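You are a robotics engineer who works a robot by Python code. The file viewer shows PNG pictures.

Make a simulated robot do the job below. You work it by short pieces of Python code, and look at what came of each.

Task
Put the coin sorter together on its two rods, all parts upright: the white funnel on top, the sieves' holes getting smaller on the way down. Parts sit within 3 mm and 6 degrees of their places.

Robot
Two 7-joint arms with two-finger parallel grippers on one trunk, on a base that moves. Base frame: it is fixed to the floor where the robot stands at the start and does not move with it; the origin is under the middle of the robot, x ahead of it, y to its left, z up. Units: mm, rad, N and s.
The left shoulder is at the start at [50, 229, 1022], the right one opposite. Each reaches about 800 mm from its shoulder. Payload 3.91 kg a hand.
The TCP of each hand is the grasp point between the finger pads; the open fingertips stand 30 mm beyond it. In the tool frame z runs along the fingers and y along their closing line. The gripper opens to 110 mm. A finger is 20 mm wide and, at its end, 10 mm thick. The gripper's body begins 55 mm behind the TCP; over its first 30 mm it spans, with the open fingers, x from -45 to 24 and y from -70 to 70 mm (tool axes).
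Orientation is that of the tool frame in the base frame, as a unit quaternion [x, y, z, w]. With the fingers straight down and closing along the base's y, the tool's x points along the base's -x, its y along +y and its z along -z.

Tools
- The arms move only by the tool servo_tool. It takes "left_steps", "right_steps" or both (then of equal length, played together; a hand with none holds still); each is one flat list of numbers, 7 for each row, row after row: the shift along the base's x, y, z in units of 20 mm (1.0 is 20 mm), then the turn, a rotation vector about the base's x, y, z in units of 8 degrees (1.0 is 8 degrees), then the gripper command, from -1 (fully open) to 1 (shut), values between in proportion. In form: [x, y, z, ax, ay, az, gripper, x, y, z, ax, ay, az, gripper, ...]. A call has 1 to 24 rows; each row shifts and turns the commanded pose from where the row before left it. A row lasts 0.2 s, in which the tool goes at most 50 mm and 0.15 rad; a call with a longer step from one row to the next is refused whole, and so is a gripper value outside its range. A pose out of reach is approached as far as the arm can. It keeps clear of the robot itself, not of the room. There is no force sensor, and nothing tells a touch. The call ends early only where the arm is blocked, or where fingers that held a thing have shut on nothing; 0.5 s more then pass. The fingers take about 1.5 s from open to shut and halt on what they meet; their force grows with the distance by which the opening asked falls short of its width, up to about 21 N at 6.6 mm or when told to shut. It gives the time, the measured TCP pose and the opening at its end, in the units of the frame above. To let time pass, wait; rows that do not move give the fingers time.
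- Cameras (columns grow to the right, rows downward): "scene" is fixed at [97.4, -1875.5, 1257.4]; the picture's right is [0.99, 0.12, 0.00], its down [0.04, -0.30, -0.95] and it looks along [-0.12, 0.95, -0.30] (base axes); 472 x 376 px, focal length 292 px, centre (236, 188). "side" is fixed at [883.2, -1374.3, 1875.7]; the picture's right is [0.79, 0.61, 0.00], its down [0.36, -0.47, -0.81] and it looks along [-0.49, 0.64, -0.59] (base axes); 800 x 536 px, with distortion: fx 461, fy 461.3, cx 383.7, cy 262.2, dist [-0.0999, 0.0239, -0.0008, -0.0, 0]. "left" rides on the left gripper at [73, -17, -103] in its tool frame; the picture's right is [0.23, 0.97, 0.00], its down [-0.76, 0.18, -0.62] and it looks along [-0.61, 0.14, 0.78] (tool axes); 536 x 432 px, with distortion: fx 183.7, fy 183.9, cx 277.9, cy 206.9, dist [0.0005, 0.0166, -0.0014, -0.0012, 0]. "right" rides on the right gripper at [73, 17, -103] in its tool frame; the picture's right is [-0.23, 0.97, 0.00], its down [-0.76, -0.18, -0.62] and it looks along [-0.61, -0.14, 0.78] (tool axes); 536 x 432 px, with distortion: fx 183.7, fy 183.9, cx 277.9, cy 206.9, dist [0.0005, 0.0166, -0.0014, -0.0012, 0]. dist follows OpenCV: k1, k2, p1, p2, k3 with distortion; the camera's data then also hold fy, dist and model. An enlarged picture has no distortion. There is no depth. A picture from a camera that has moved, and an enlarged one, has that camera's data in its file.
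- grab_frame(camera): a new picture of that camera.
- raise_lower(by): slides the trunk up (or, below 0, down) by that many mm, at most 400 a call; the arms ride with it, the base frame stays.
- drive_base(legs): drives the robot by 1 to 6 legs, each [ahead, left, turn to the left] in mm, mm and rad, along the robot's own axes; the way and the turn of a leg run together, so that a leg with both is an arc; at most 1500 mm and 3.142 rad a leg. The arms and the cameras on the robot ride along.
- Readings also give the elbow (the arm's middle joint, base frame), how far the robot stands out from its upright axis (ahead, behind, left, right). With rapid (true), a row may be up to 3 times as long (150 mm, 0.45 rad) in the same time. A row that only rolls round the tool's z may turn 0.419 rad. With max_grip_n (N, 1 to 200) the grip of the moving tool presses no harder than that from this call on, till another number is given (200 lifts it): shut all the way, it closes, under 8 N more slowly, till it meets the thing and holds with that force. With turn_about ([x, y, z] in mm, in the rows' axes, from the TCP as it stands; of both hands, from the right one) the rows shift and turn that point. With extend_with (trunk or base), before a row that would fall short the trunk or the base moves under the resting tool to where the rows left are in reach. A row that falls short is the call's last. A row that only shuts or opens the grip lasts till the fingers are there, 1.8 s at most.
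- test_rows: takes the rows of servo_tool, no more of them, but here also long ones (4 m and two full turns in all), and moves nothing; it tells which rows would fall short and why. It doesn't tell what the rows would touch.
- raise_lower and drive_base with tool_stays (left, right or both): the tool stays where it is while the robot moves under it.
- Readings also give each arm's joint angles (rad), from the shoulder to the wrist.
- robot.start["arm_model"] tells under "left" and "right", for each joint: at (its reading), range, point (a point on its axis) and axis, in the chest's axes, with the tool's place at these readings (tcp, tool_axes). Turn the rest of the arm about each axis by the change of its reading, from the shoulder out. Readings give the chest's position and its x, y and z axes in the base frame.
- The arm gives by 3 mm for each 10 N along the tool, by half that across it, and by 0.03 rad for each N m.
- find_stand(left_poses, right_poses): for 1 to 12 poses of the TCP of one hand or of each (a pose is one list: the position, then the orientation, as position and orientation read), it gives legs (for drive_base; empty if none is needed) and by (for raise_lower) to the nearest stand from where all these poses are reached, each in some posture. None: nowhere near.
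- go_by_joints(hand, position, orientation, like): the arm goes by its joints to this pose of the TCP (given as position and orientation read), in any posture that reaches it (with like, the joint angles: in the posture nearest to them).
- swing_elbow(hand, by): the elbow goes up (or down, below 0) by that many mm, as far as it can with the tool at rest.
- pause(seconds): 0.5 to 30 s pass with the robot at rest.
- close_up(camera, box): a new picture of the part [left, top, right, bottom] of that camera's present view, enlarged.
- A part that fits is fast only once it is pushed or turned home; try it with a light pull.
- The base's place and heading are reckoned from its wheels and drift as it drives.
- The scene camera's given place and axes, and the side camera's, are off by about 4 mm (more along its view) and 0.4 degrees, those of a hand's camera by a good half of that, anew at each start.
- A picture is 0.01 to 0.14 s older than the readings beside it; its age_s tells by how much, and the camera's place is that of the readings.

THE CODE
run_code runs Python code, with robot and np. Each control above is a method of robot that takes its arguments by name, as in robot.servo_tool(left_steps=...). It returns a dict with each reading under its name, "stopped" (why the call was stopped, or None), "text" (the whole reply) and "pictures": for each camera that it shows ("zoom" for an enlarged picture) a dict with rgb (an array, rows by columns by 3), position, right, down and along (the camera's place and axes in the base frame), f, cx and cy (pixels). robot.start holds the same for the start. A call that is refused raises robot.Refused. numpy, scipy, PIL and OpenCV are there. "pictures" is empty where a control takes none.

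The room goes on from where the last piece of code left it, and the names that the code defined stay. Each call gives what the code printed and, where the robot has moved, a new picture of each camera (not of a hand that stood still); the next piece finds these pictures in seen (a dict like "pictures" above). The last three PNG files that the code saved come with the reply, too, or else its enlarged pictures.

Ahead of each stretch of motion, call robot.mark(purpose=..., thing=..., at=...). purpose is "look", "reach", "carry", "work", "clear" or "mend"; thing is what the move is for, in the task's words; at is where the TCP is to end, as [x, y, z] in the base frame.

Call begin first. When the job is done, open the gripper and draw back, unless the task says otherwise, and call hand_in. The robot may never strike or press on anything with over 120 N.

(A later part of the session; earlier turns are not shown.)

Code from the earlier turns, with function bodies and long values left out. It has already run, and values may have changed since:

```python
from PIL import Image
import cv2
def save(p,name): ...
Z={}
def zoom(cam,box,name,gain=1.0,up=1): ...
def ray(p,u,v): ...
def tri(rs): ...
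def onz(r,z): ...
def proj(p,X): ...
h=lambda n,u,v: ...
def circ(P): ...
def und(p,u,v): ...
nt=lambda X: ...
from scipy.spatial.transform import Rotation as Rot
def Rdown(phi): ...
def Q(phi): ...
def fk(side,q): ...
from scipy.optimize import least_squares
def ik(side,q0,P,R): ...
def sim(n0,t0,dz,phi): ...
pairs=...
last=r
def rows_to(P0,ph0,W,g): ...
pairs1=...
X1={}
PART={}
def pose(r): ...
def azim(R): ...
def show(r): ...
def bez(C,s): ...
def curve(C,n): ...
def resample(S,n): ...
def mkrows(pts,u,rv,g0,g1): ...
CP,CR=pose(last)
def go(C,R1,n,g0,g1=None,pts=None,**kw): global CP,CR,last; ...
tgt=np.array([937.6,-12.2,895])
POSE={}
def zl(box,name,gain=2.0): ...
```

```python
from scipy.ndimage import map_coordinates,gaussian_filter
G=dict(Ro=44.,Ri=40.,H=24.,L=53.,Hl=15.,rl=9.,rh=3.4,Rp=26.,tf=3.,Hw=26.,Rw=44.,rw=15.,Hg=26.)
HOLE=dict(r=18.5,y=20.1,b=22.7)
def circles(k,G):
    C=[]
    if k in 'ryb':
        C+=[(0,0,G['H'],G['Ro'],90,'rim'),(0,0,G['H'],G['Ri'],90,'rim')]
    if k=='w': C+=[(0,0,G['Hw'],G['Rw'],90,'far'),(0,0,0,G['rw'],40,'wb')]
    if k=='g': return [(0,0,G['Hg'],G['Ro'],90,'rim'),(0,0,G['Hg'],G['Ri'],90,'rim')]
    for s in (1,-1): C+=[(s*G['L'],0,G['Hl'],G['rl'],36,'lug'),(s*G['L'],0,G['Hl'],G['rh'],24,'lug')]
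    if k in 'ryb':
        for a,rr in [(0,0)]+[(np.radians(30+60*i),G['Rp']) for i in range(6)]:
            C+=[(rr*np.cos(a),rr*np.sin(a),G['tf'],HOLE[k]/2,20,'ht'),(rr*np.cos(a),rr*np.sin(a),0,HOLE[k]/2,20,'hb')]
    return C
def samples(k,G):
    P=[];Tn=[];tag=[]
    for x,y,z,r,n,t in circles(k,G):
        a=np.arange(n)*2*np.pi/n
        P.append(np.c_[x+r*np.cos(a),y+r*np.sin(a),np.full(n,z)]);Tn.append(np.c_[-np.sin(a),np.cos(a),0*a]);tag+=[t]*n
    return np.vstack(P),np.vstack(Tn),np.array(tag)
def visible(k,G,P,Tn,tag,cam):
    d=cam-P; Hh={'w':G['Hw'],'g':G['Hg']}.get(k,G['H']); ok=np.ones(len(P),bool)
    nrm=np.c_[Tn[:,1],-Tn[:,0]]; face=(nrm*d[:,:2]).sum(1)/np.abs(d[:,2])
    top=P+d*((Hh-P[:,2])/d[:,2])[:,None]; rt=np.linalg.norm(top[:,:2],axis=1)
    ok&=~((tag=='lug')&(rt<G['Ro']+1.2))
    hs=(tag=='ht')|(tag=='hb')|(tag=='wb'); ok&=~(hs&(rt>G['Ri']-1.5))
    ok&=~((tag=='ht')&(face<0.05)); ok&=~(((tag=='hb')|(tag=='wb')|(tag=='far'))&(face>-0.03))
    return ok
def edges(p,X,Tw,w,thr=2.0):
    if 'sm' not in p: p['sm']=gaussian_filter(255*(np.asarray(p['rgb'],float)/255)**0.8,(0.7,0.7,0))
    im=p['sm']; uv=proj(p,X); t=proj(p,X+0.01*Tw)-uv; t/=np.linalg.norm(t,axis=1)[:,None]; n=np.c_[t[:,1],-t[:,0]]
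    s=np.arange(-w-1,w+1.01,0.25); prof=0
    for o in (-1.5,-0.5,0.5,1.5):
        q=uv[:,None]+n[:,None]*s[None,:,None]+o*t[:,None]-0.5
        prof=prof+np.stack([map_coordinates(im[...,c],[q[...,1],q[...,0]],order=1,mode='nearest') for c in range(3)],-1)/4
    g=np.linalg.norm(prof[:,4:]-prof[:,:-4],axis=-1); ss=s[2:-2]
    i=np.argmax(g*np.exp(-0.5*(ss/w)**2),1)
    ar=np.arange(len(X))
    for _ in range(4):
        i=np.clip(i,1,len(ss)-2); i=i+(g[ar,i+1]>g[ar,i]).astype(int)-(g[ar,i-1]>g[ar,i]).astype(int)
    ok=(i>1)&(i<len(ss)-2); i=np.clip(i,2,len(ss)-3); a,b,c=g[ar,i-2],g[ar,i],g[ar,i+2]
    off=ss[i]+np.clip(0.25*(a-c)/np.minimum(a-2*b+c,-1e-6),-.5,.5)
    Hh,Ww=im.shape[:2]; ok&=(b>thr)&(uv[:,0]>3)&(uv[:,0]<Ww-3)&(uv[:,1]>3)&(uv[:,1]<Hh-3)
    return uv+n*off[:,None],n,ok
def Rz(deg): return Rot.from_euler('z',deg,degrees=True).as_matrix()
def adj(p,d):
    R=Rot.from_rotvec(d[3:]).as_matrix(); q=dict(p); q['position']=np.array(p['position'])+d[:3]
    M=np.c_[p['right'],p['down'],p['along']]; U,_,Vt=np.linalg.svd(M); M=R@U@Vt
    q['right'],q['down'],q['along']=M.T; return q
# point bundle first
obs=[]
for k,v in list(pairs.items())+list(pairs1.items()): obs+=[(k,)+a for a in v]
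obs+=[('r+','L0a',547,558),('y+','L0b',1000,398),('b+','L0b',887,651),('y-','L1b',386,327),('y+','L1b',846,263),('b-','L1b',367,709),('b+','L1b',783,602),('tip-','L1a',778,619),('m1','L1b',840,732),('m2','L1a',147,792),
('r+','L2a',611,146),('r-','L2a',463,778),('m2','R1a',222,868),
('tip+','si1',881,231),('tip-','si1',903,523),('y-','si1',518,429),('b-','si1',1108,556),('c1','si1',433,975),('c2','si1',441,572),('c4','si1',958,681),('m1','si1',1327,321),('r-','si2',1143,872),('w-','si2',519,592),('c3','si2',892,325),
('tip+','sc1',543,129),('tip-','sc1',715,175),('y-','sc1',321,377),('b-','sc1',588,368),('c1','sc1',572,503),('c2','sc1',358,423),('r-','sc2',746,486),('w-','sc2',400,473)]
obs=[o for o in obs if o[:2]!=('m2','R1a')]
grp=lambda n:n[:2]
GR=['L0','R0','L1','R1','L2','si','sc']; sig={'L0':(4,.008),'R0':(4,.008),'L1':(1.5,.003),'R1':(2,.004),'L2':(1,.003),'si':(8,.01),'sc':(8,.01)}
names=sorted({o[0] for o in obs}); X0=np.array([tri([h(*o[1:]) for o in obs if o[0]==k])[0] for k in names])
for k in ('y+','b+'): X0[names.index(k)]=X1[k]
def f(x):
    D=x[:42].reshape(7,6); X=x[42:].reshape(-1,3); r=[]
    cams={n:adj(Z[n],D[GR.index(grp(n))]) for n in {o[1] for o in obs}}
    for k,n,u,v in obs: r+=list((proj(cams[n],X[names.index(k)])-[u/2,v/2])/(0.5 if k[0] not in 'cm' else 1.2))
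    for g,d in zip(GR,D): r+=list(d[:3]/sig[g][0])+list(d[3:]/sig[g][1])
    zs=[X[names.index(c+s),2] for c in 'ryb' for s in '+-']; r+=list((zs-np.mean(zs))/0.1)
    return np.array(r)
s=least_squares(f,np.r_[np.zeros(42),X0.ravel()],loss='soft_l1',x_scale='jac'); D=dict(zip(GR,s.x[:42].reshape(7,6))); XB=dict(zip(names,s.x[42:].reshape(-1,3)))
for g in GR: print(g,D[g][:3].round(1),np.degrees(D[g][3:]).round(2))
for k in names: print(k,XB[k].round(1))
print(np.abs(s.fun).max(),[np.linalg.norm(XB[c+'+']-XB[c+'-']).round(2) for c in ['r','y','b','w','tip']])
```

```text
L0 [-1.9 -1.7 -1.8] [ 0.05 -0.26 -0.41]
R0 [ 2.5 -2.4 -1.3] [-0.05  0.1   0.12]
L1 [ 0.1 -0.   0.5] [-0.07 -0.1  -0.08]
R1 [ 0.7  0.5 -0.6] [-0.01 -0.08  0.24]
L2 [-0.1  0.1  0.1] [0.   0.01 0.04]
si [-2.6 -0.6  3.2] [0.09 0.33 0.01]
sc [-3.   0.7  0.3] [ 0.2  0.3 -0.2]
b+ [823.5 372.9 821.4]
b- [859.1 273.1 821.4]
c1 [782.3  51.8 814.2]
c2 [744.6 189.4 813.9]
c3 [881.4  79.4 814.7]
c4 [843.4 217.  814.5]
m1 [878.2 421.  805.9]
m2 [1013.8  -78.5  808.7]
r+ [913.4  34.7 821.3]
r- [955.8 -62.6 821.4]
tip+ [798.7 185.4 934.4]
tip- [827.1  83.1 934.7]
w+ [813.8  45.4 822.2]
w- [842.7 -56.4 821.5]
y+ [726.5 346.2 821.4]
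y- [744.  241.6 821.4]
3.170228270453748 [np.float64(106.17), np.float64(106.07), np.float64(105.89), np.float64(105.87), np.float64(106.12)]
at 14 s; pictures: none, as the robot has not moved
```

```python
OBJ={}
for c,kk in [('r','r'),('y','y'),('b','b'),('w','w'),('g','tip')]:
    d=XB[kk+'+']-XB[kk+'-']; OBJ[c]=np.r_[((XB[kk+'+']+XB[kk+'-'])/2)[:2],np.degrees(np.arctan2(d[1],d[0]))]
zm=806.4; G['Hg']=34.
VIEW={'L0a':'wrg','L0b':'gyb','R0a':'wr','R0b':'g','R0c':'yb','L1a':'wr','L1b':'yb','R1a':'wr','L2a':'r','L2b':'w','si1':'ybg','si2':'wr'}
GK=['Ro','Ri','H','L','Hl','rl','rh','Rp','tf','Hw','Rw','rw','Hg']
def unpack(x):
    D=dict(zip(GR,x[:42].reshape(7,6))); O=dict(zip('rybwg',x[42:57].reshape(5,3))); return D,O,x[57],x[58],dict(zip(GK,x[59:]))
x=np.r_[np.concatenate([D[g] for g in GR]),np.concatenate([OBJ[c] for c in 'rybwg']),zm,934.5,[G[k] for k in GK]]
for w in (6,4,3,2,2):
    D,OBJ,zm,zt,G=unpack(x); E=[]
    for n,ks in VIEW.items():
        edges(Z[n],np.array([[0,0,0.]]),np.array([[1.,0,0]]),2)
        p=adj(Z[n],D[grp(n)])
        for k in ks:
            P,Tn,tag=samples(k,G); R=Rz(OBJ[k][2]); t=np.r_[OBJ[k][:2],zm]
            e,nn,ok=edges(p,P@R.T+t,Tn@R.T,w); ok&=visible(k,G,P,Tn,tag,(p['position']-t)@R); E.append((n,k,e,nn,ok))
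    def f(x):
        D,O,zm,zt,G=unpack(x); r=[]; S={k:samples(k,G)[0]@Rz(O[k][2]).T+np.r_[O[k][:2],zm] for k in O}
        cams={n:adj(Z[n],D[grp(n)]) for n in list(VIEW)+['sc1','sc2']}
        for n,k,e,nn,ok in E: r.append(((proj(cams[n],S[k][ok])-e[ok])*nn[ok]).sum(1)/0.5)
        for k,n,u,v in obs:
            if k[0] in 'cm': continue
            c='g' if k[0]=='t' else k[0]; X=Rz(O[c][2])@[G['L']*(1 if k[-1]=='+' else -1),0,0]+np.r_[O[c][:2],zt if c=='g' else zm+G['Hl']]
            r.append((proj(cams[n],X)-[u/2,v/2])/0.5)
        for g in GR: r+=[D[g][:3]/sig[g][0],D[g][3:]/sig[g][1]]
        return np.concatenate(r+[[(G['L']-53)/0.05]])
    s=least_squares(f,x,loss='soft_l1' if w>3 else 'cauchy',x_scale='jac',max_nfev=25); x=s.x; print(w,len(s.fun),np.median(np.abs(s.fun)).round(2))
D,OBJ,zm,zt,G=unpack(x)
print({k:round(v,2) for k,v in G.items()},zm,zt); print({k:v.round(2) for k,v in OBJ.items()})
for g in GR: print(g,D[g][:3].round(1),np.degrees(D[g][3:]).round(2))
def overlay(p,items,name,gain=2.0,extra=[]):
    a=255*(np.clip(np.asarray(p['rgb'],float)*gain/255,0,1))**0.8; a=cv2.resize(a.astype(np.uint8),None,fx=2,fy=2,interpolation=cv2.INTER_CUBIC)
    for k,R,t in items:
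        P,Tn,tag=samples(k,G); ok=visible(k,G,P,Tn,tag,(p['position']-t)@R)
        for u,v in proj(p,P[ok]@R.T+t): cv2.circle(a,(int(u*2),int(v*2)),1,(0,255,0),-1)
    for X in extra:
        u,v=proj(p,X); cv2.circle(a,(int(u*2),int(v*2)),2,(0,255,255),-1)
    Image.fromarray(a).save(name)
P,R=pose(last)
ft=[P+R@[a,b*49.4,30] for a in (10,-10) for b in (1,-1)]
for n,ks in [('L2a','r'),('si3','rwg'),('sc3','rwg')]:
    overlay(adj(Z[n],D[grp(n)]),[(k,Rz(OBJ[k][2]),np.r_[OBJ[k][:2],zm]) for k in ks],'o_'+n+'.png',1.6,ft)
```

```text
6 6510 0.36
4 6688 0.25
3 6776 0.22
2 6764 0.21
2 6764 0.21
{'Ro': np.float64(44.09), 'Ri': np.float64(40.38), 'H': np.float64(20.82), 'L': np.float64(53.05), 'Hl': np.float64(10.79), 'rl': np.float64(9.05), 'rh': np.float64(3.46), 'Rp': np.float64(26.37), 'tf': np.float64(0.45), 'Hw': np.float64(20.82), 'Rw': np.float64(44.09), 'rw': np.float64(14.91), 'Hg': np.float64(28.67)} 810.5414734341646 934.79082956513
{'r': array([935.17, -12.64, 113.5 ]), 'y': array([735.57, 295.33,  99.5 ]), 'b': array([841.69, 324.8 , 109.51]), 'w': array([828.9 ,  -4.21, 105.57]), 'g': array([813.17, 135.25, 105.55])}
L0 [-0.9 -2.  -0.7] [ 0.13 -0.15 -0.32]
R0 [ 1.7 -2.1 -1.1] [ 0.   -0.04  0.15]
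L1 [-0.5 -0.5  0.4] [ 0.06 -0.17 -0.03]
R1 [ 1.4 -0.1 -0. ] [ 0.1  -0.03  0.35]
L2 [ 0.   1.6 -0.1] [-0.04 -0.12 -0.05]
si [-4.1 -1.2  3. ] [0.13 0.21 0.03]
sc [-2.9 -0.3 -0.1] [ 0.23  0.3  -0.19]
at 14 s; pictures: o_L2a.png, o_si3.png, o_sc3.png
```

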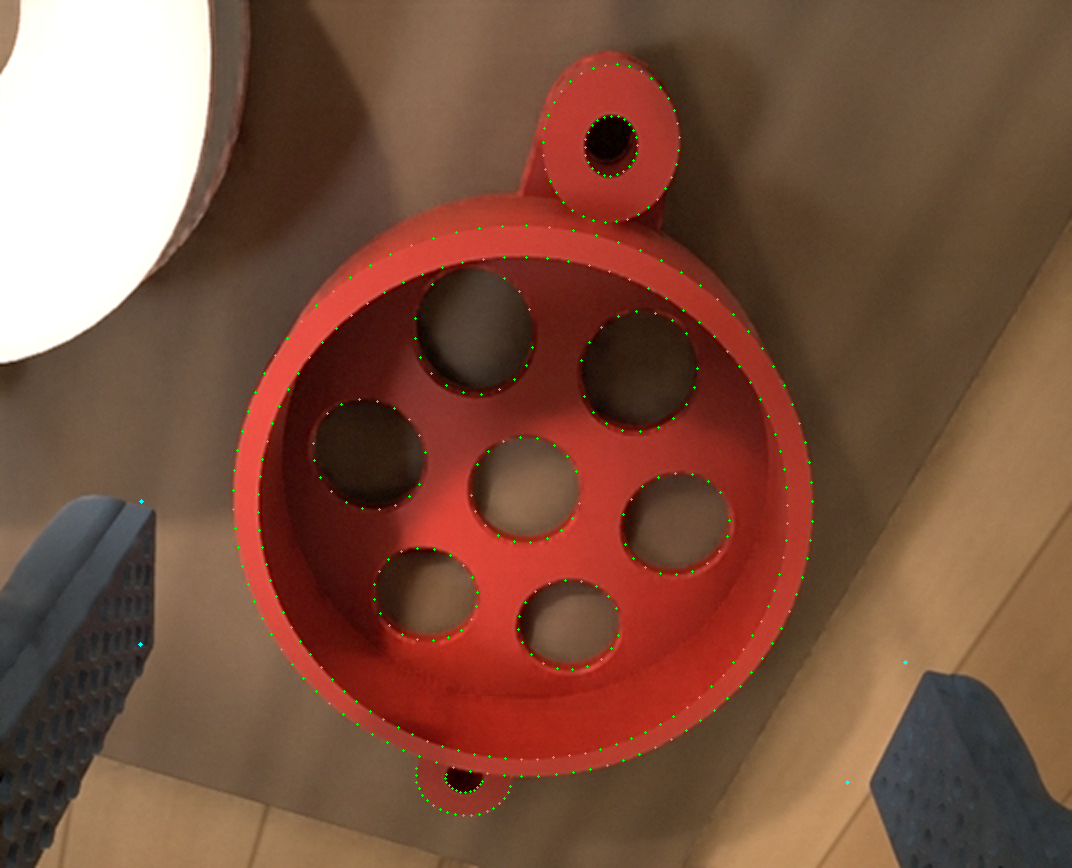

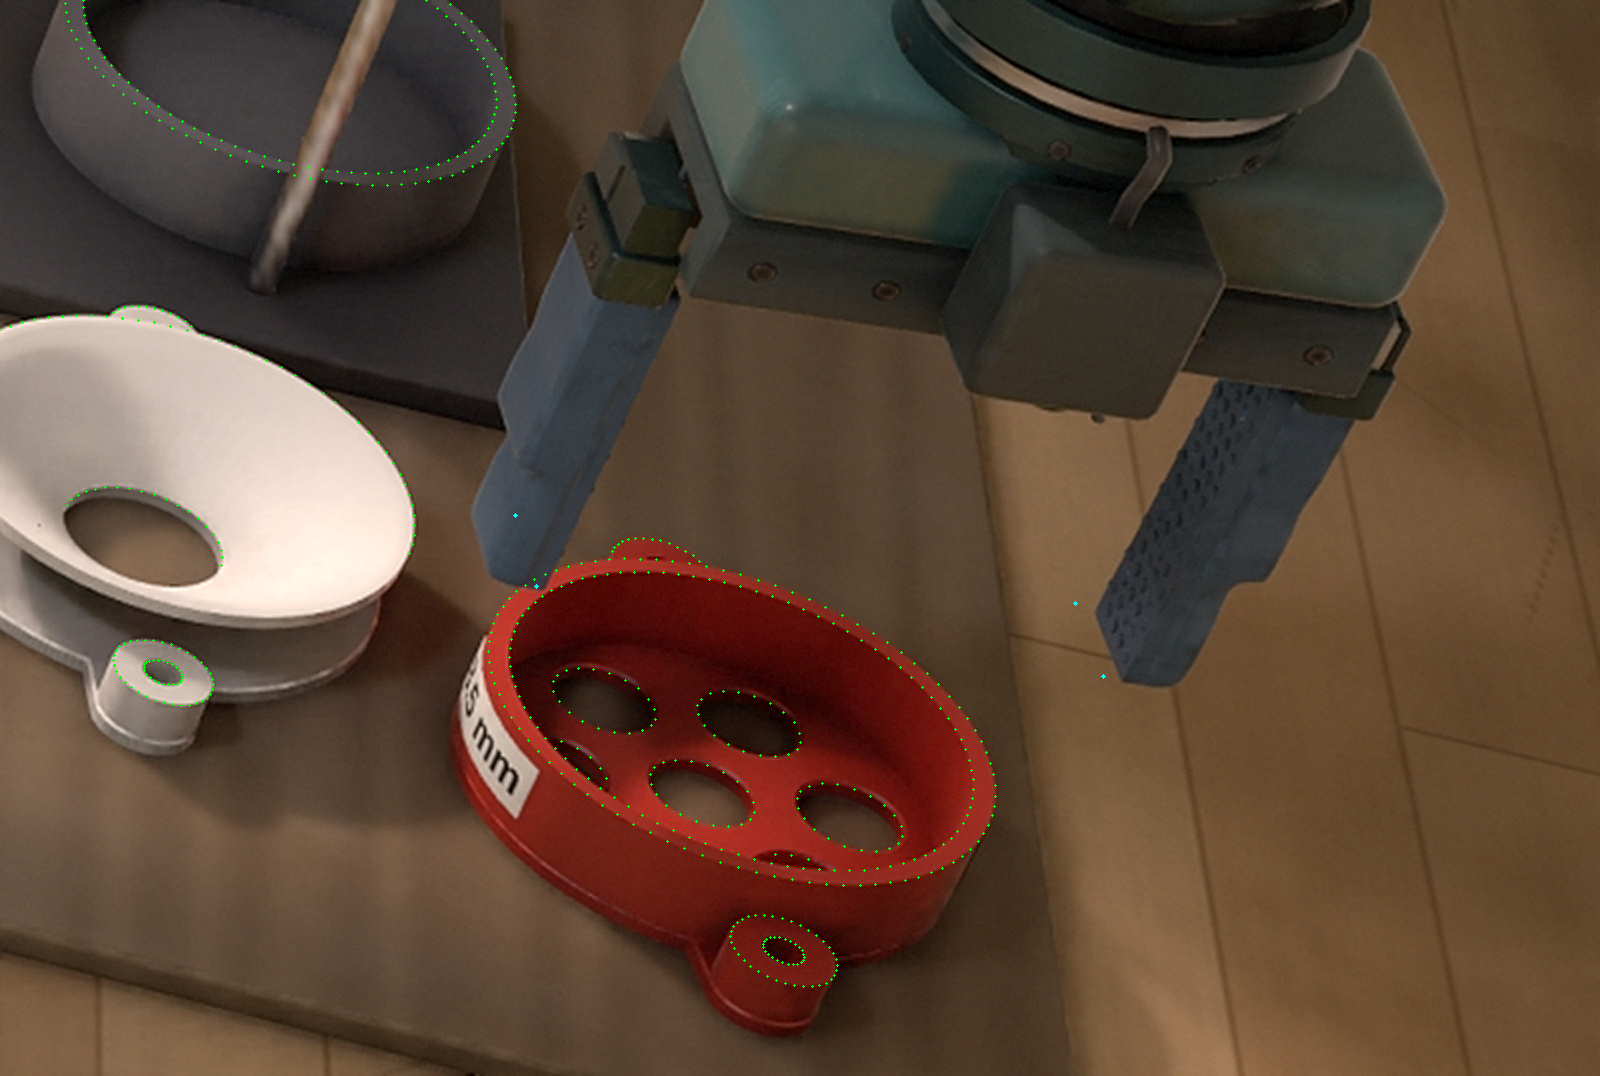

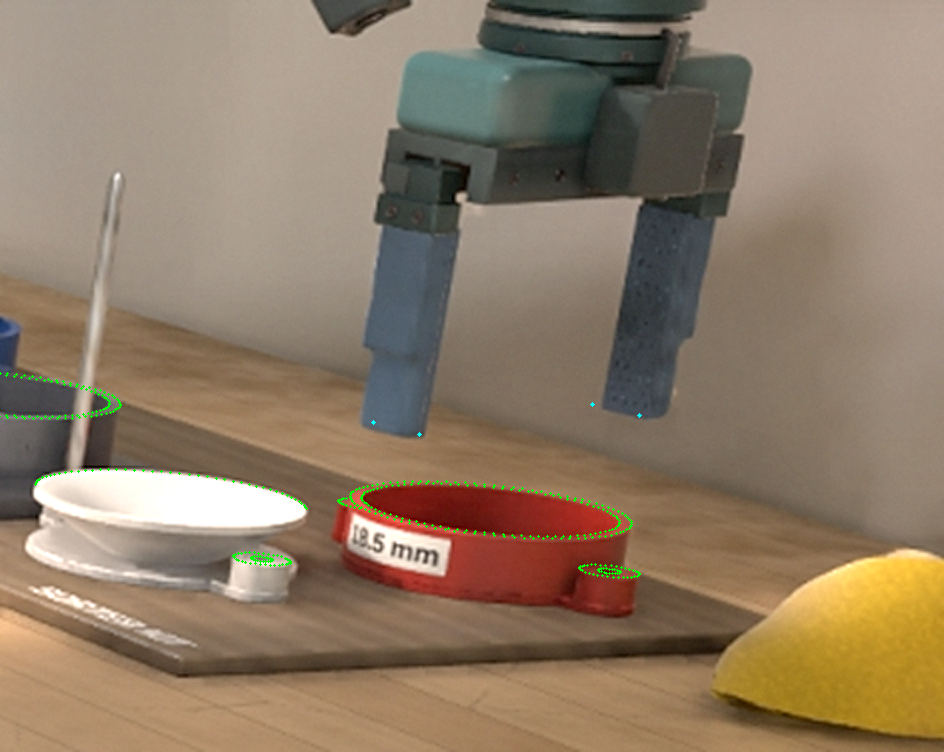

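```python
ha=lambda n,u,v:ray(adj(Z[n],D[grp(n)]),u/2,v/2)
P,R=pose(last)
for rs in ([ha('L2a',926,672),ha('si3',1094,614),ha('sc3',603,408)],[ha('L2a',870,782),ha('si3',1122,682)]):
    X,e=tri(rs); print(((X-P)@R).round(1),e)
for q in [(926,672),(870,782),(156,511),(154,648)]:
    for zz in (29.5,30): print(q,((onz(ha('L2a',*q),P[2]-zz)-P)@R).round(1),end=' ')
    print()
# bottom height from lug's lowest edge
for n,k,(u,v) in [('si3','r',(775,1037)),('si3','w',(155,755))]:
    p=adj(Z[n],D['si']); c=Rz(OBJ[k][2])@[-53,0,0]+np.r_[OBJ[k][:2],0]; a=np.linspace(0,6.3,200)
    for zb in (806,807,808): print(k,zb,(2*proj(p,np.c_[c[0]+9*np.cos(a),c[1]+9*np.sin(a),0*a+zb])[:,1].max()).round(1),v)
p=Z['L2a']; print(((p['position']-P)@R).round(2),(np.array([p['right'],p['down'],p['along']])@R).round(4))
```

```text
[ 8.8 52.9 31.1] [0.2, 0.4, 0.3]
[-9.8 52.9 30.8] [0.0, 0.0]
(926, 672) [ 9.6 52.3 29.4] (926, 672) [ 9.4 52.6 29.9] 
(870, 782) [-8.9 52.2 29.4] (870, 782) [-9.2 52.5 29.9] 
(156, 511) [  9.4 -47.6  29.6] (156, 511) [  9.1 -47.7  30.1] 
(154, 648) [ -9.8 -47.5  29.6] (154, 648) [-10.1 -47.7  30.1] 
r 806 1042.4 1037
r 807 1038.8 1037
r 808 1035.1 1037
w 806 760.6 755
w 807 757.0 755
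w 808 753.4 755
[  72.8   -15.06 -102.85] [[ 2.260e-01  9.742e-01  2.000e-04]
 [-7.622e-01  1.770e-01 -6.227e-01]
 [-6.065e-01  1.406e-01  7.824e-01]]
at 14 s; pictures: none, as the robot has not moved
```

```python
ZB=807.5
tgt=CP+[-3.1,-1.2,842-894.6]
robot.mark(purpose='reach',thing='red sieve (18.5 mm holes)',at=tgt.round(1).tolist())
r=go([tgt+[0,0,35],tgt],Rdown(113.5),4,-0.8)
zl([175,60,385,235],'L3a')
r=robot.servo_tool(left_steps=[0,0,0,0,0,0,1]); last=r; show(r)
zl([175,60,385,235],'L4a')
zoom('side',[615,290,695,352],'si4',2.0,2);
```

```text
t 15.8 P [933.5 -13.8 841.4] az 113.67 tilt [-0.06 -0.1 ] gap 98.8 stop None q [1.447, 0.541, -1.737, 0.976, 1.613, -1.323, -0.499] elb [691.2, 147.0, 1105.4] chest [293.2, -141.9, 1141.4]
cmd [934.5 -13.4 842.4] 113.5
L3a 459.5 262.2 363.4 (434, 536, 3)
t 16.8 P [933.7 -13.5 841.4] az 113.67 tilt [-0.06 -0.1 ] gap 87.2 stop None q [1.447, 0.541, -1.735, 0.976, 1.613, -1.323, -0.499] elb [691.2, 147.0, 1105.4] chest [293.2, -141.9, 1141.4]
L4a 459.5 262.2 363.4 (434, 536, 3)
si4 3763.2 -1902.7 -233.2 (538, 800, 3)
at 17 s; pictures: scene, left, side, L3a.png, L4a.png, si4.png
```

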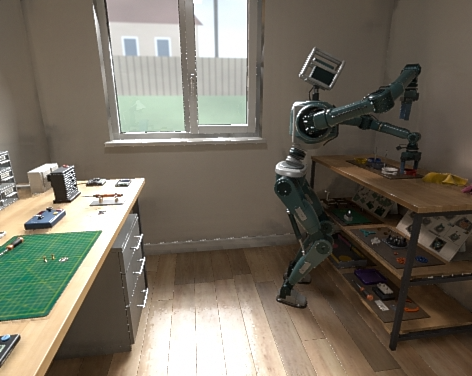

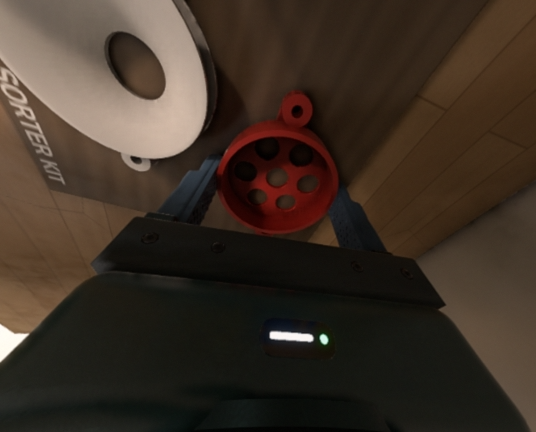

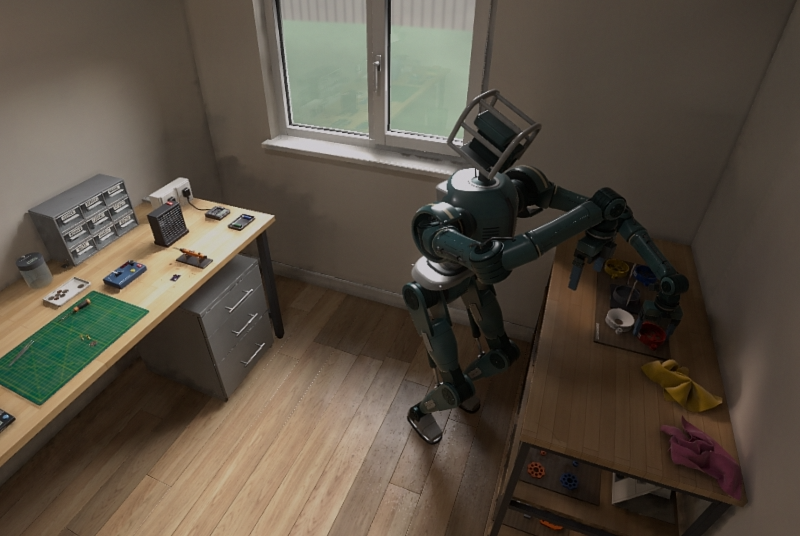

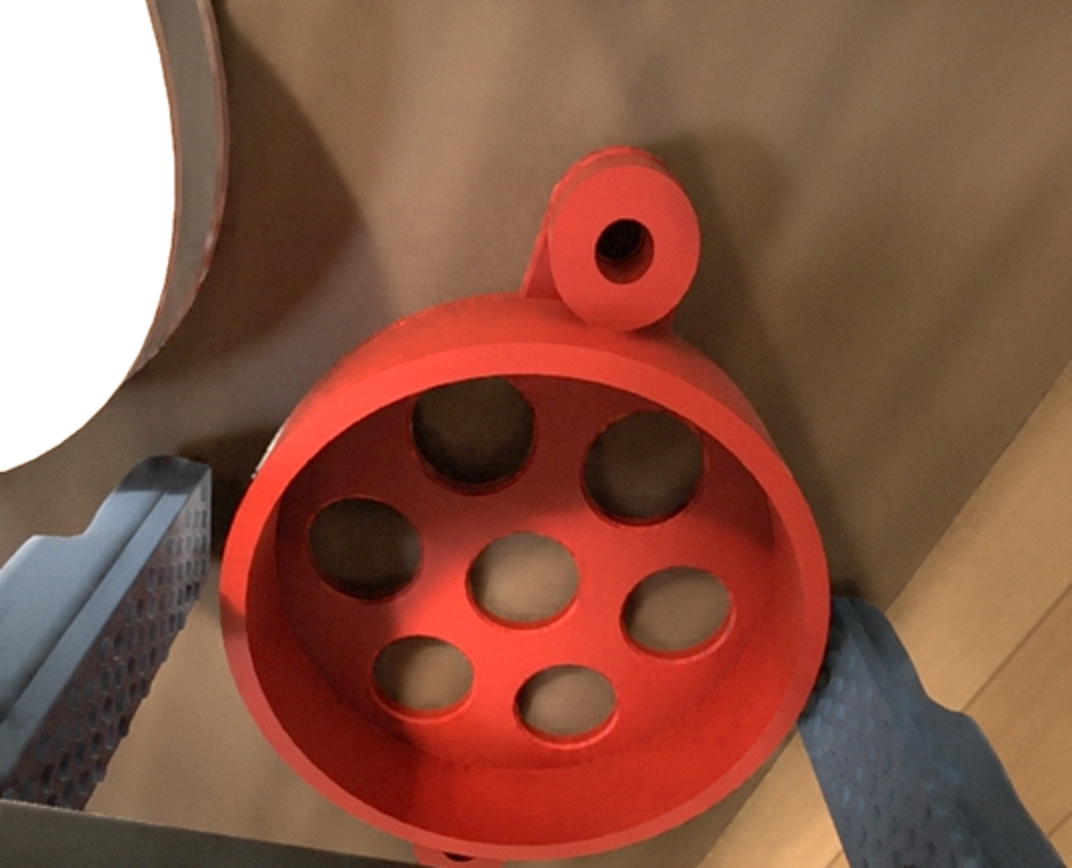

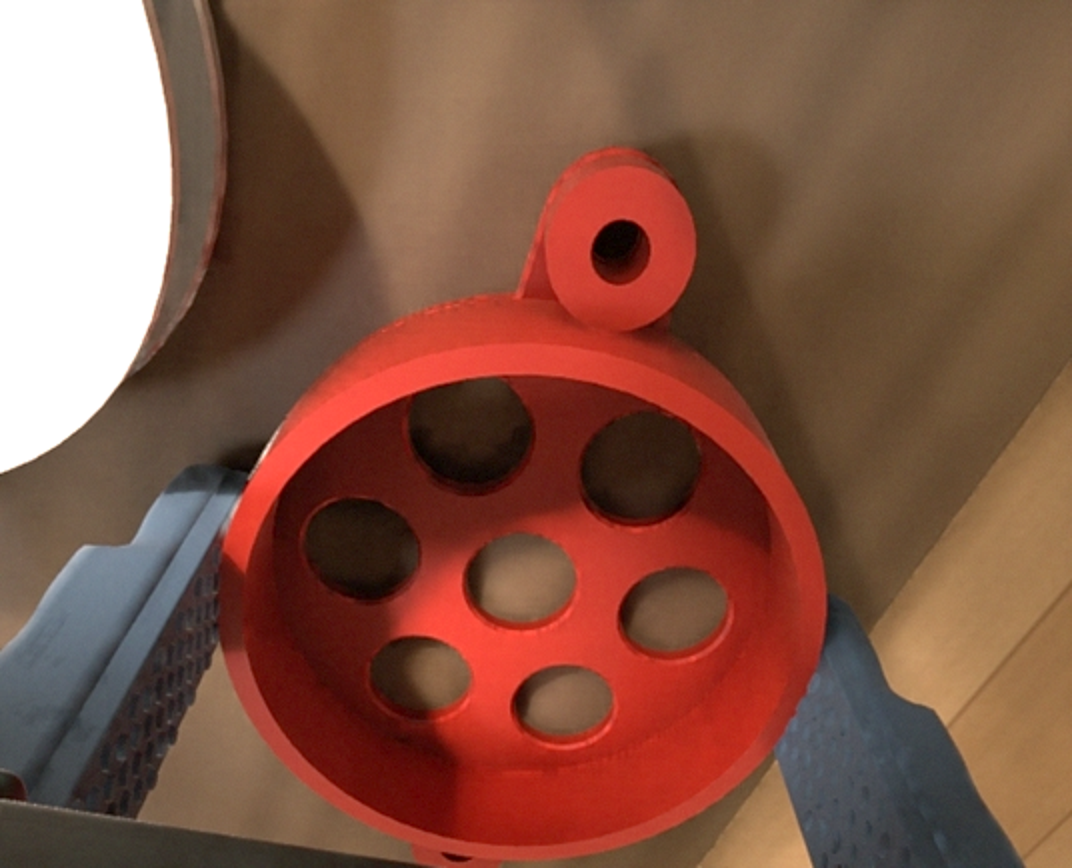

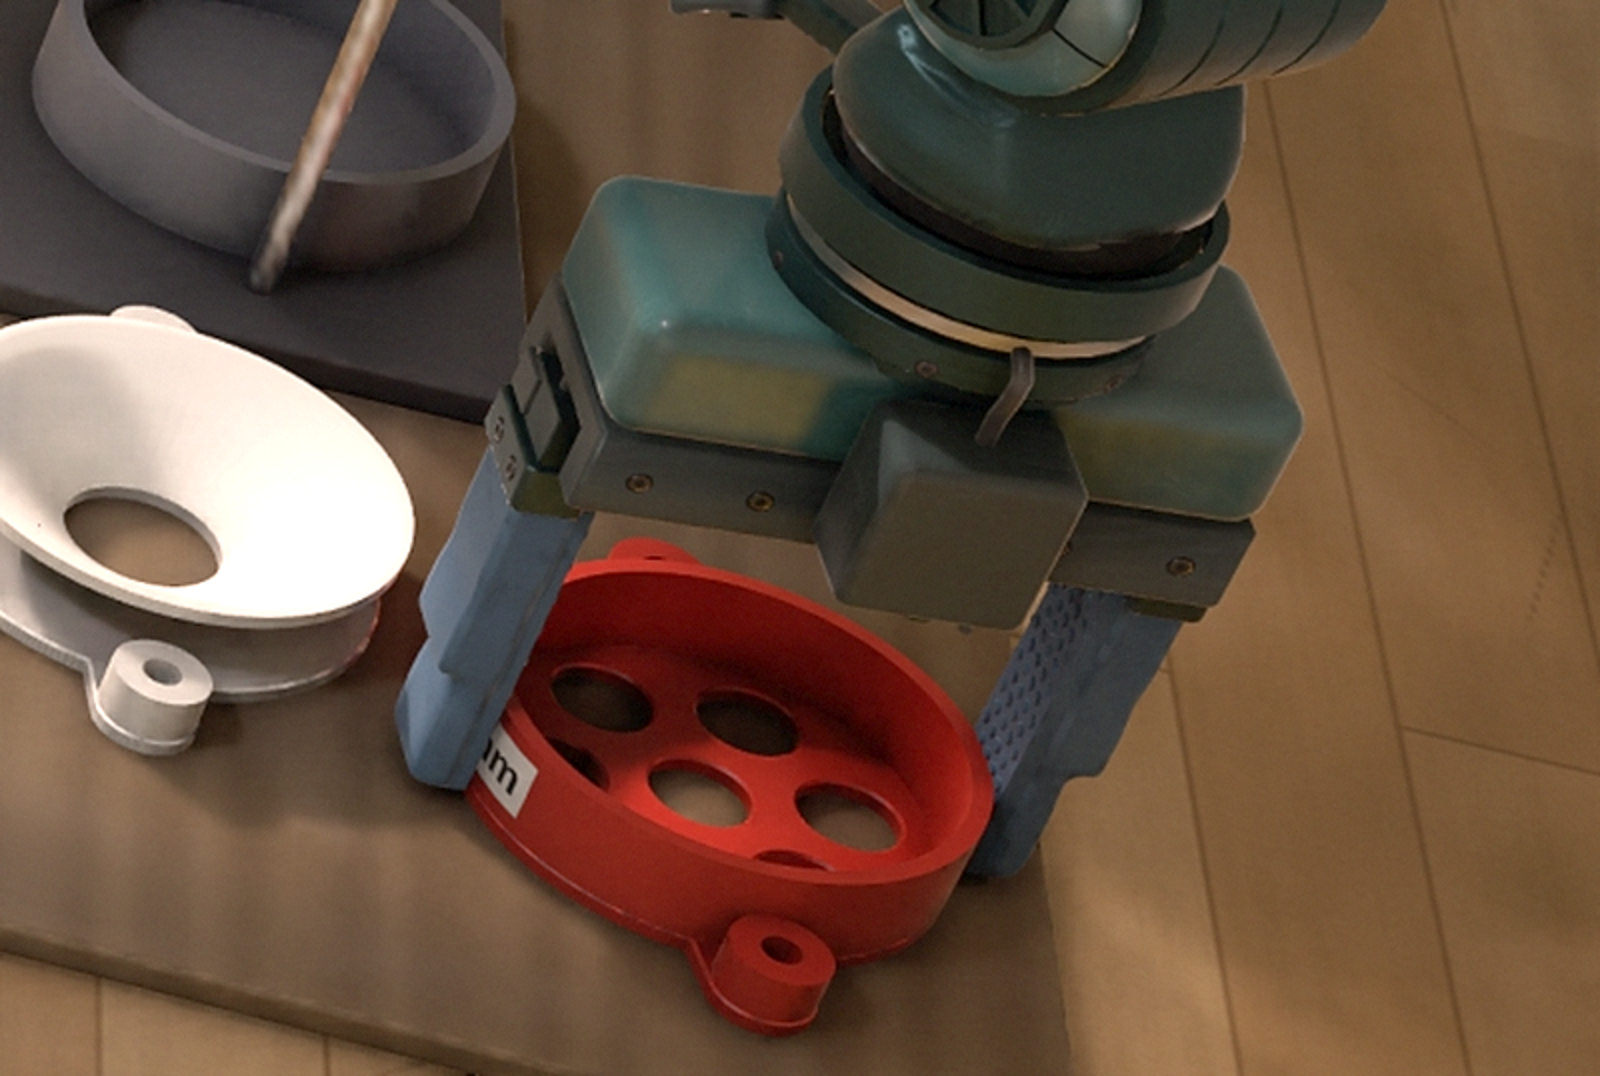

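```python
def rods():
    return [np.r_[OBJ['g'][:2],0]+Rz(OBJ['g'][2])@[s*53.05,0,0]+[0,0,zt] for s in (1,-1)]
def clearance(C,drop):
    S=np.array([bez(C,s) for s in np.linspace(0,1,200)]); d=np.min([np.linalg.norm(S[:,:2]-t[:2],axis=1) for t in rods()],0)
    return round(float((S[d<85,2]-drop-zt).min()),1)
tgt=CP+np.r_[OBJ['g'][:2]-OBJ['r'][:2],zt+10-ZB]
C=[CP+[0,0,130],CP+[0,0,175],tgt+[0,0,40],tgt]
print(clearance([CP]+C,CP[2]-ZB)); assert clearance([CP]+C,CP[2]-ZB)>9
GRZ=CP[2]
robot.mark(purpose='carry',thing='red sieve (18.5 mm holes)',at=tgt.round(1).tolist())
r=go(C,Rdown(105.55),12,1)
zl([175,60,385,235],'L5a')
zoom('side',[600,245,680,307],'si5',2.0,2)
zoom('scene',[362,128,417,172],'sc5',1.5,2);
```

```text
10.0
t 19.7 P [810.  133.  977.8] az 105.69 tilt [0.05 0.25] gap 87.2 stop None q [1.742, 1.223, -1.696, 1.749, 1.63, -1.597, -0.553] elb [576.1, 321.1, 1158.6] chest [292.8, -142.3, 1140.0]
cmd [812.5 134.5 979.7] 105.55
L5a 459.5 262.2 363.4 (434, 536, 3)
si5 3833.6 -1804.3 147.7 (538, 800, 3)
sc5 2491.6 -1075.7 512.7 (376, 472, 3)
at 20 s; pictures: scene, left, side, L5a.png, si5.png, sc5.png
```

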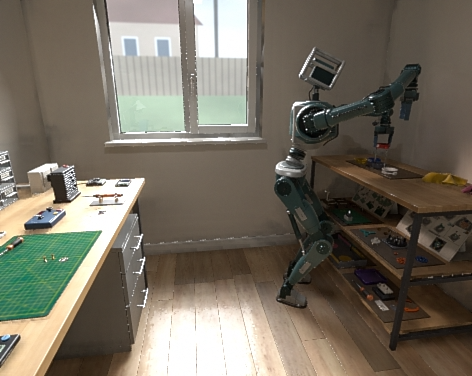

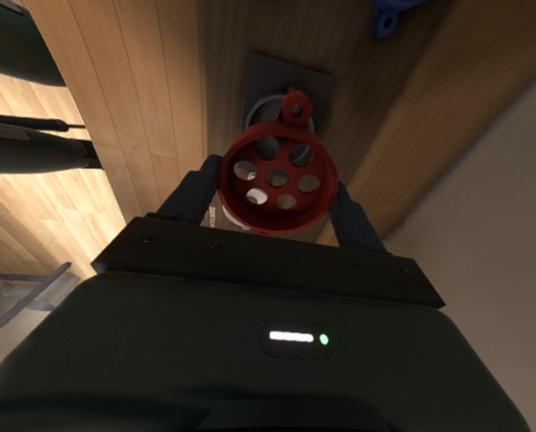

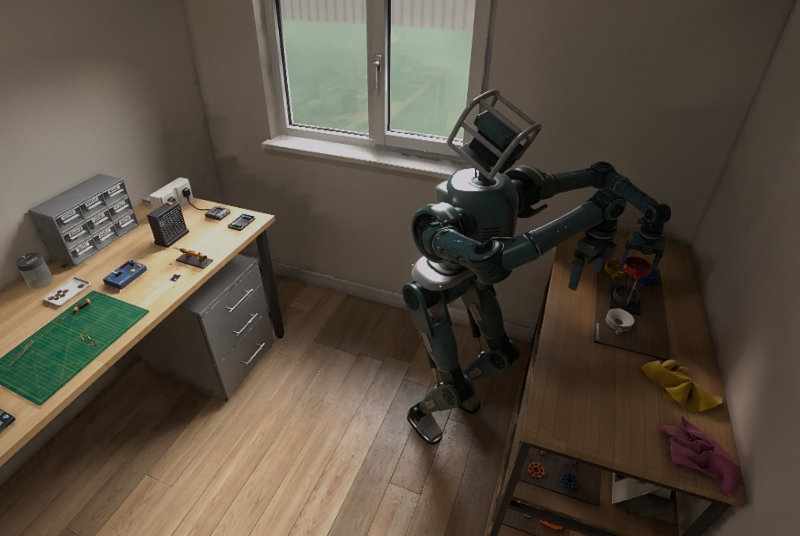

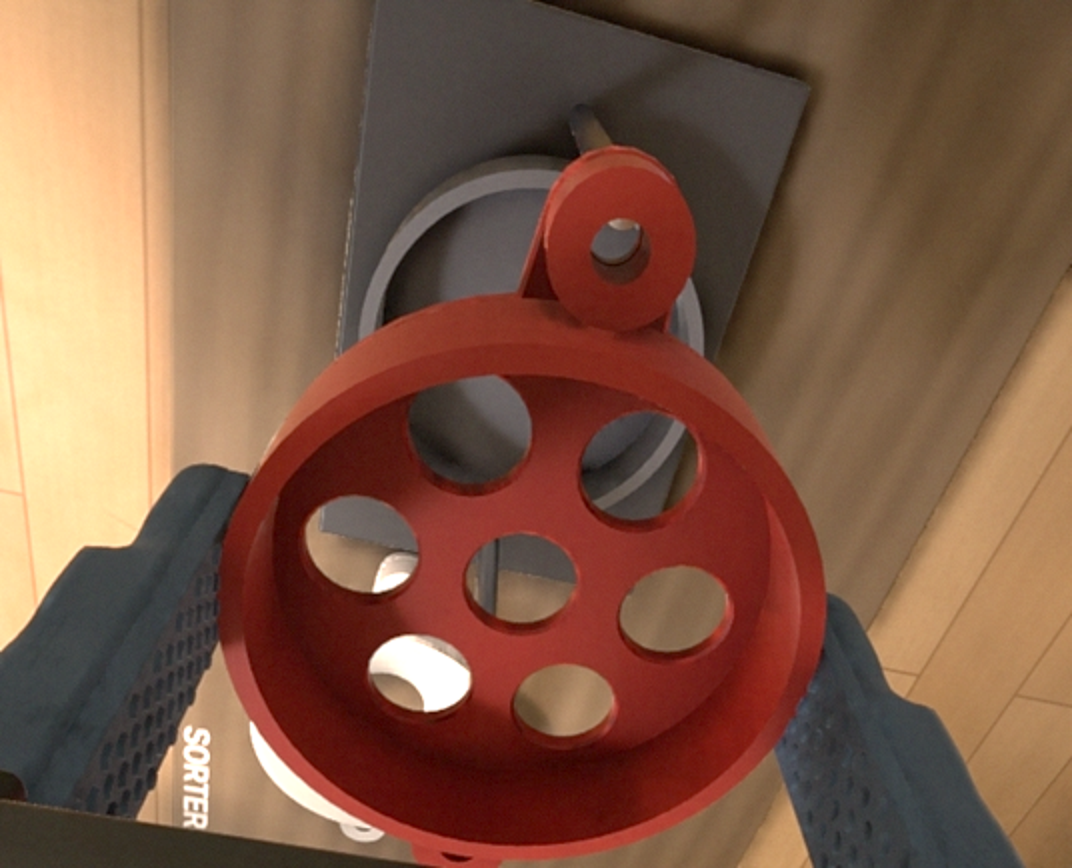

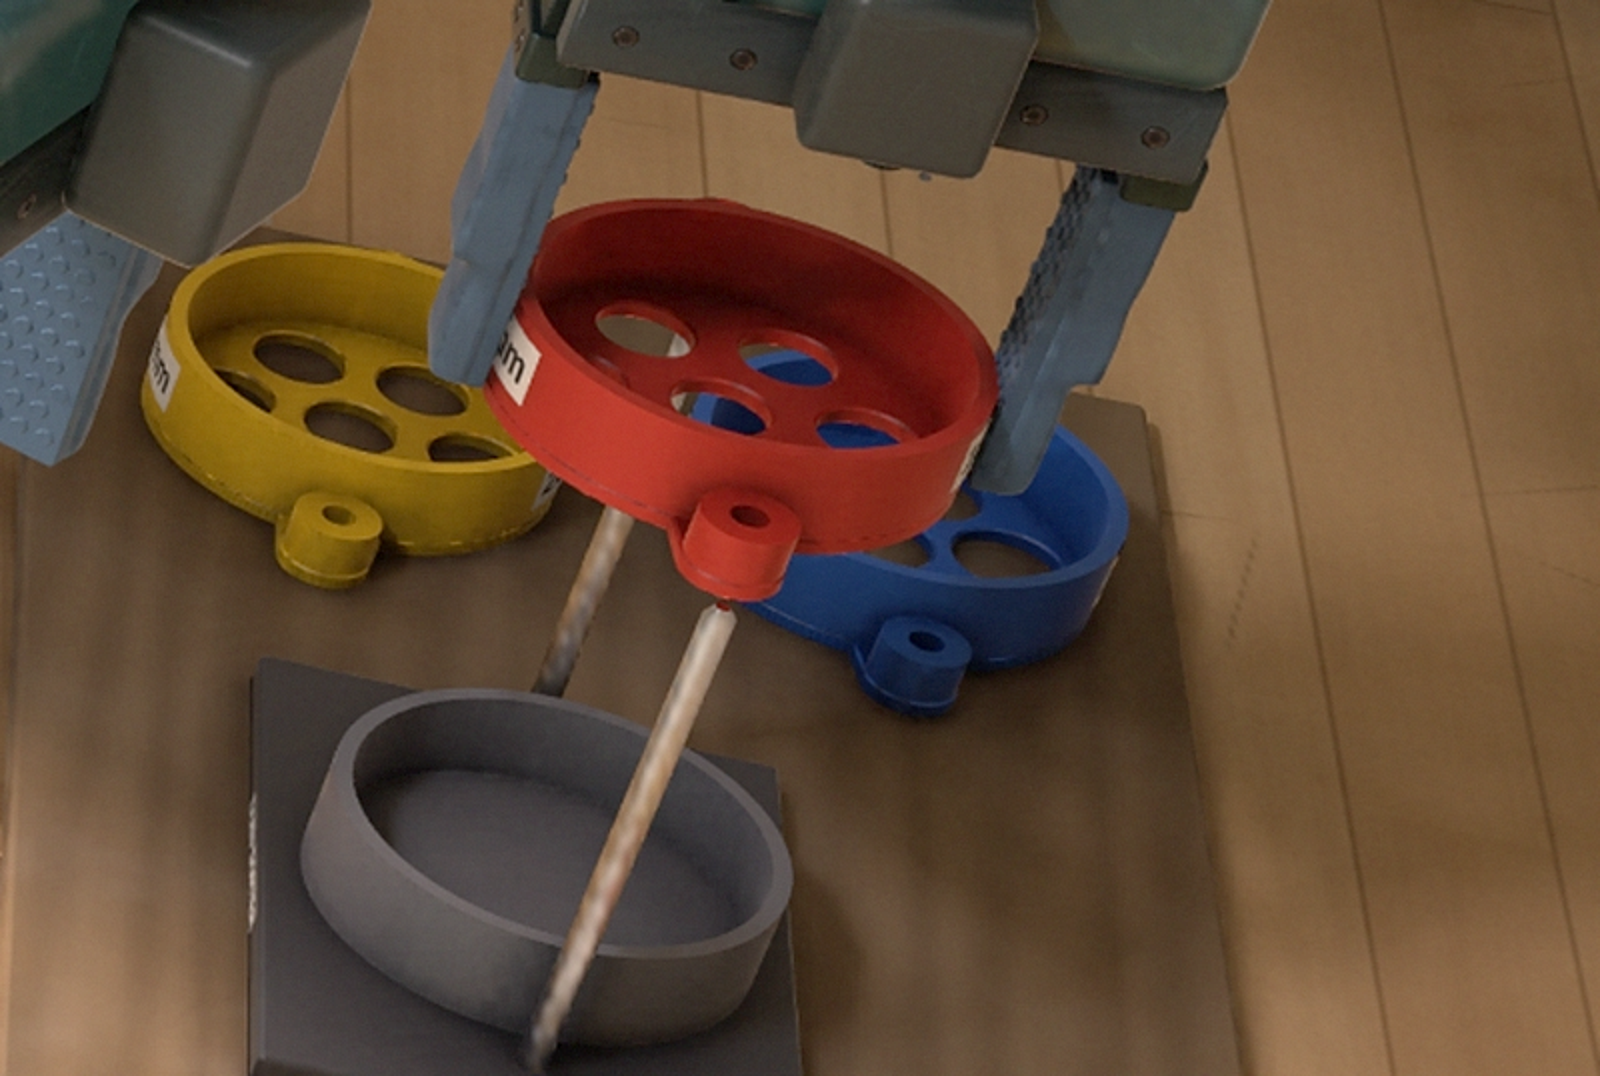

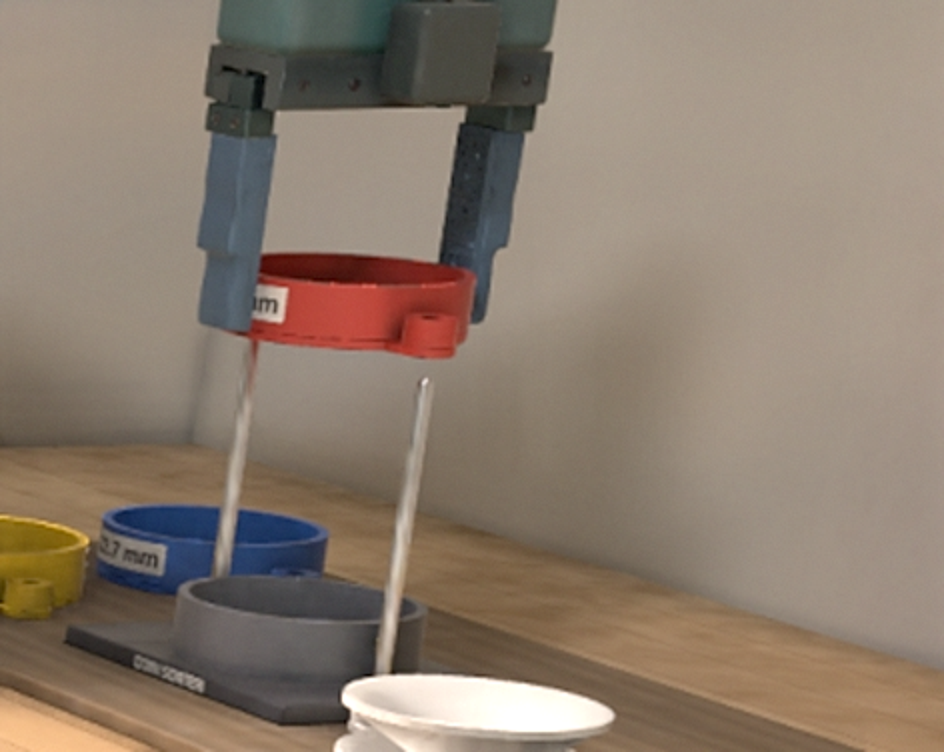

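```python
zl([235,40,345,135],'L5b',2.5)
zl([350,0,450,60],'L5c',2.5)
RR=3.0
def rod_samples(cam,z0,z1):
    P=[]
    for t in rods():
        d=(t-cam)[:2]; L=np.linalg.norm(d); d/=L; n=np.array([-d[1],d[0]]); sn=RR/L
        for sg in (1,-1):
            q=t[:2]+RR*(sg*n*np.sqrt(1-sn**2)-d*sn)
            P+=[np.r_[q,z] for z in np.arange(z0,z1,2.0)]
    P=np.array(P); return P,np.tile([0,0,1.],(len(P),1))
def hidden_by(k,R,t,X,cam,mg=1.0):
    # is X hidden by part k (origin at its floor's top)?
    P=(X-t)@R; c=(cam-t)@R; d=c-P; hid=np.zeros(len(P),bool)
    for z in (-3,0,3,6,9,11,14,17,21):
        s=(z-P[:,2])/d[:,2]; q=(P+d*s[:,None])[:,:2]; rr=np.linalg.norm(q,axis=1); m=np.zeros(len(P),bool)
        if z<=11: m|=np.hypot(np.abs(q[:,0])-53,q[:,1])<9+mg
        if k=='w': m|=rr<44+mg
        elif z>0 or k=='g': m|=(rr<44+mg)&(rr>40.3-mg-2)
        else:
            hc=np.array([[0,0]]+[[G['Rp']*np.cos(a),G['Rp']*np.sin(a)] for a in np.radians(30+60*np.arange(6))])
            m|=(rr<44+mg)&(np.linalg.norm(q[:,None]-hc,axis=2).min(1)>HOLE[k]/2-mg)
        hid|=m&(s>0)
    return hid
def hidden_hand(X,cam,gap):
    P0,R=pose(last); P=(X-P0)@R-[0,2.5,0]; c=(cam-P0)@R-[0,2.5,0]; d=c-P; hid=np.zeros(len(P),bool)
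    for lo,hi in [((-12,gap/2-1,-55),(12,gap/2+18,32)),((-12,-gap/2-18,-55),(12,-gap/2+1,32)),((-46,-68,-110),(25,68,-55))]:
        a=(np.array(lo)-P)/d; b=(np.array(hi)-P)/d; t0=np.minimum(a,b).max(1); t1=np.maximum(a,b).min(1); hid|=(t0<t1)&(t1>0)&(t0<1)
    return hid
def spose(k): return Rz(OBJ[k][2]),np.r_[OBJ[k][:2],ZS.get(k,zm)]
ZS={}
def prep(n):
    p=Z[n]
    if 'sm' not in p: p['sm']=gaussian_filter(255*(np.asarray(p['rgb'],float)/255)**0.8,(0.7,0.7,0))
def fit_held(k,R0,t0,views,rodz=(822,928),ws=(8,5,3,2,2),draw=()):
    # views: name -> still things seen in it
    gs=sorted({n[0] if n[0]=='L' else n[:2] for n in views}); gi=lambda n:gs.index(n[0] if n[0]=='L' else n[:2])
    D0={'L':D['L2'],'si':D['si'],'sc':D['sc']}; sg={'L':(3,.004),'si':(.3,.001),'sc':(.3,.001)}
    x=np.r_[np.zeros(6),np.concatenate([D0[g] for g in gs])]
    hp=lambda x:(Rot.from_rotvec(x[3:6]).as_matrix()@R0,t0+x[:3]); cm=lambda x,n:adj(Z[n],x[6+6*gi(n):12+6*gi(n)])
    gap=last['left_finger_gap']
    for w in ws:
        E=[]; R,t=hp(x)
        for n,ks in views.items():
            prep(n); p=cm(x,n); cam=p['position']; ww=w if n[0]=='L' else min(w,4)
            P,Tn,tag=samples(k,G); X=P@R.T+t; e,nn,ok=edges(p,X,Tn@R.T,ww); ok&=visible(k,G,P,Tn,tag,(cam-t)@R)&(tag!='hb')&~hidden_hand(X,cam,gap)
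            if n[:2]=='sc': ok&=(tag=='rim')|(tag=='far')
            E.append((n,True,P[ok],e[ok],nn[ok]))
            for j in ks:
                if j=='|': X,Tw=rod_samples(cam,*rodz); ok0=np.ones(len(X),bool)
                else:
                    P,Tn,tag=samples(j,G); Rj,tj=spose(j); X=P@Rj.T+tj; Tw=Tn@Rj.T; ok0=visible(j,G,P,Tn,tag,(cam-tj)@Rj)&(tag!='hb')
                e,nn,ok=edges(p,X,Tw,ww); ok&=ok0&~hidden_by(k,R,t,X,cam)&~hidden_hand(X,cam,gap)
                for o in 'rybw':
                    if o not in (k,j): ok&=~hidden_by(o,*spose(o),X,cam)
                if j=='|': ok&=~hidden_by('g',Rz(0),np.r_[OBJ['g'][:2],zm+8],X,cam)
                E.append((n,False,X[ok],e[ok],nn[ok]))
        def f(x):
            R,t=hp(x); cams={n:cm(x,n) for n in views}
            r=[((proj(cams[n],X@R.T+t if held else X)-e)*nn).sum(1)/(0.5 if n[:2]!='sc' else 1.5) for n,held,X,e,nn in E]
            for i,g in enumerate(gs): d=x[6+6*i:12+6*i]-D0[g]; r+=[d[:3]/sg[g][0],d[3:]/sg[g][1]]
            return np.concatenate(r)
        s=least_squares(f,x,loss='soft_l1' if w>3 else 'cauchy',x_scale='jac',max_nfev=40); x=s.x
    R,t=hp(x)
    for n in draw:
        a=255*(np.clip(np.asarray(Z[n]['rgb'],float)*2/255,0,1))**0.8; a=cv2.resize(a.astype(np.uint8),None,fx=2,fy=2,interpolation=cv2.INTER_CUBIC)
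        for m,held,X,e,nn in E:
            if m==n:
                for u,v in proj(cm(x,n),X@R.T+t if held else X): cv2.circle(a,(int(u*2),int(v*2)),1,(0,255,0) if held else (0,255,255),-1)
        for tp in rods():
            for an in np.linspace(0,6.28,12):
                u,v=proj(cm(x,n),tp+1.5*np.array([np.cos(an),np.sin(an),0])); cv2.circle(a,(int(u*2),int(v*2)),1,(255,0,255),-1)
        Image.fromarray(a).save('o_'+n+'.png')
    print('n',len(s.fun),'med',np.median(np.abs(s.fun)).round(2),'centre',t.round(2),'yaw',round(azim(R),2),'tilt',np.degrees(R[:2,2]).round(2))
    for i,g in enumerate(gs): d=x[6+6*i:12+6*i]; print(' cam',g,d[:3].round(2),np.degrees(d[3:]).round(2))
    for sgn,tp in zip((1,-1),rods()): print(' tip - lug bottom',(tp-(R@[sgn*53.05,0,-3]+t)).round(2))
    return R,t
P,R=pose(last); t0=P+R@[0,2.5,31]
Rh,thh=fit_held('r',Rz(105.6),t0,{'L5a':'g|','L5b':'g|','L5c':'b'})
Rh,thh=fit_held('r',Rh,thh,{'L5a':'g|','L5b':'g|','L5c':'b','si5':'gyb|','sc5':'g|'},draw=('L5a','L5b','si5'))
```

```text
L5b 859.9 211.0 768.8 (434, 536, 3)
L5c 1018.8 -388.9 1163.8 (434, 536, 3)
n 671 med 0.44 centre [811.34 133.12 947.5 ] yaw 105.44 tilt [-0.19 -0.34]
 cam L [0.78 2.25 0.53] [-0.06 -0.13 -0.1 ]
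 tip - lug bottom [ 1.73  2.09 -9.97]
 tip - lug bottom [ 1.92  2.14 -9.45]
n 2036 med 0.34 centre [811.38 133.26 947.74] yaw 105.48 tilt [-0.15 -0.19]
 cam L [0.84 2.58 0.71] [-0.14 -0.11 -0.1 ]
 cam sc [-2.98 -0.35 -0.12] [ 0.21  0.28 -0.18]
 cam si [-3.21 -1.99  3.97] [0.12 0.21 0.06]
 tip - lug bottom [  1.72   1.97 -10.08]
 tip - lug bottom [ 1.84  2.   -9.82]
at 20 s; pictures: o_L5a.png, o_L5b.png, o_si5.png
```

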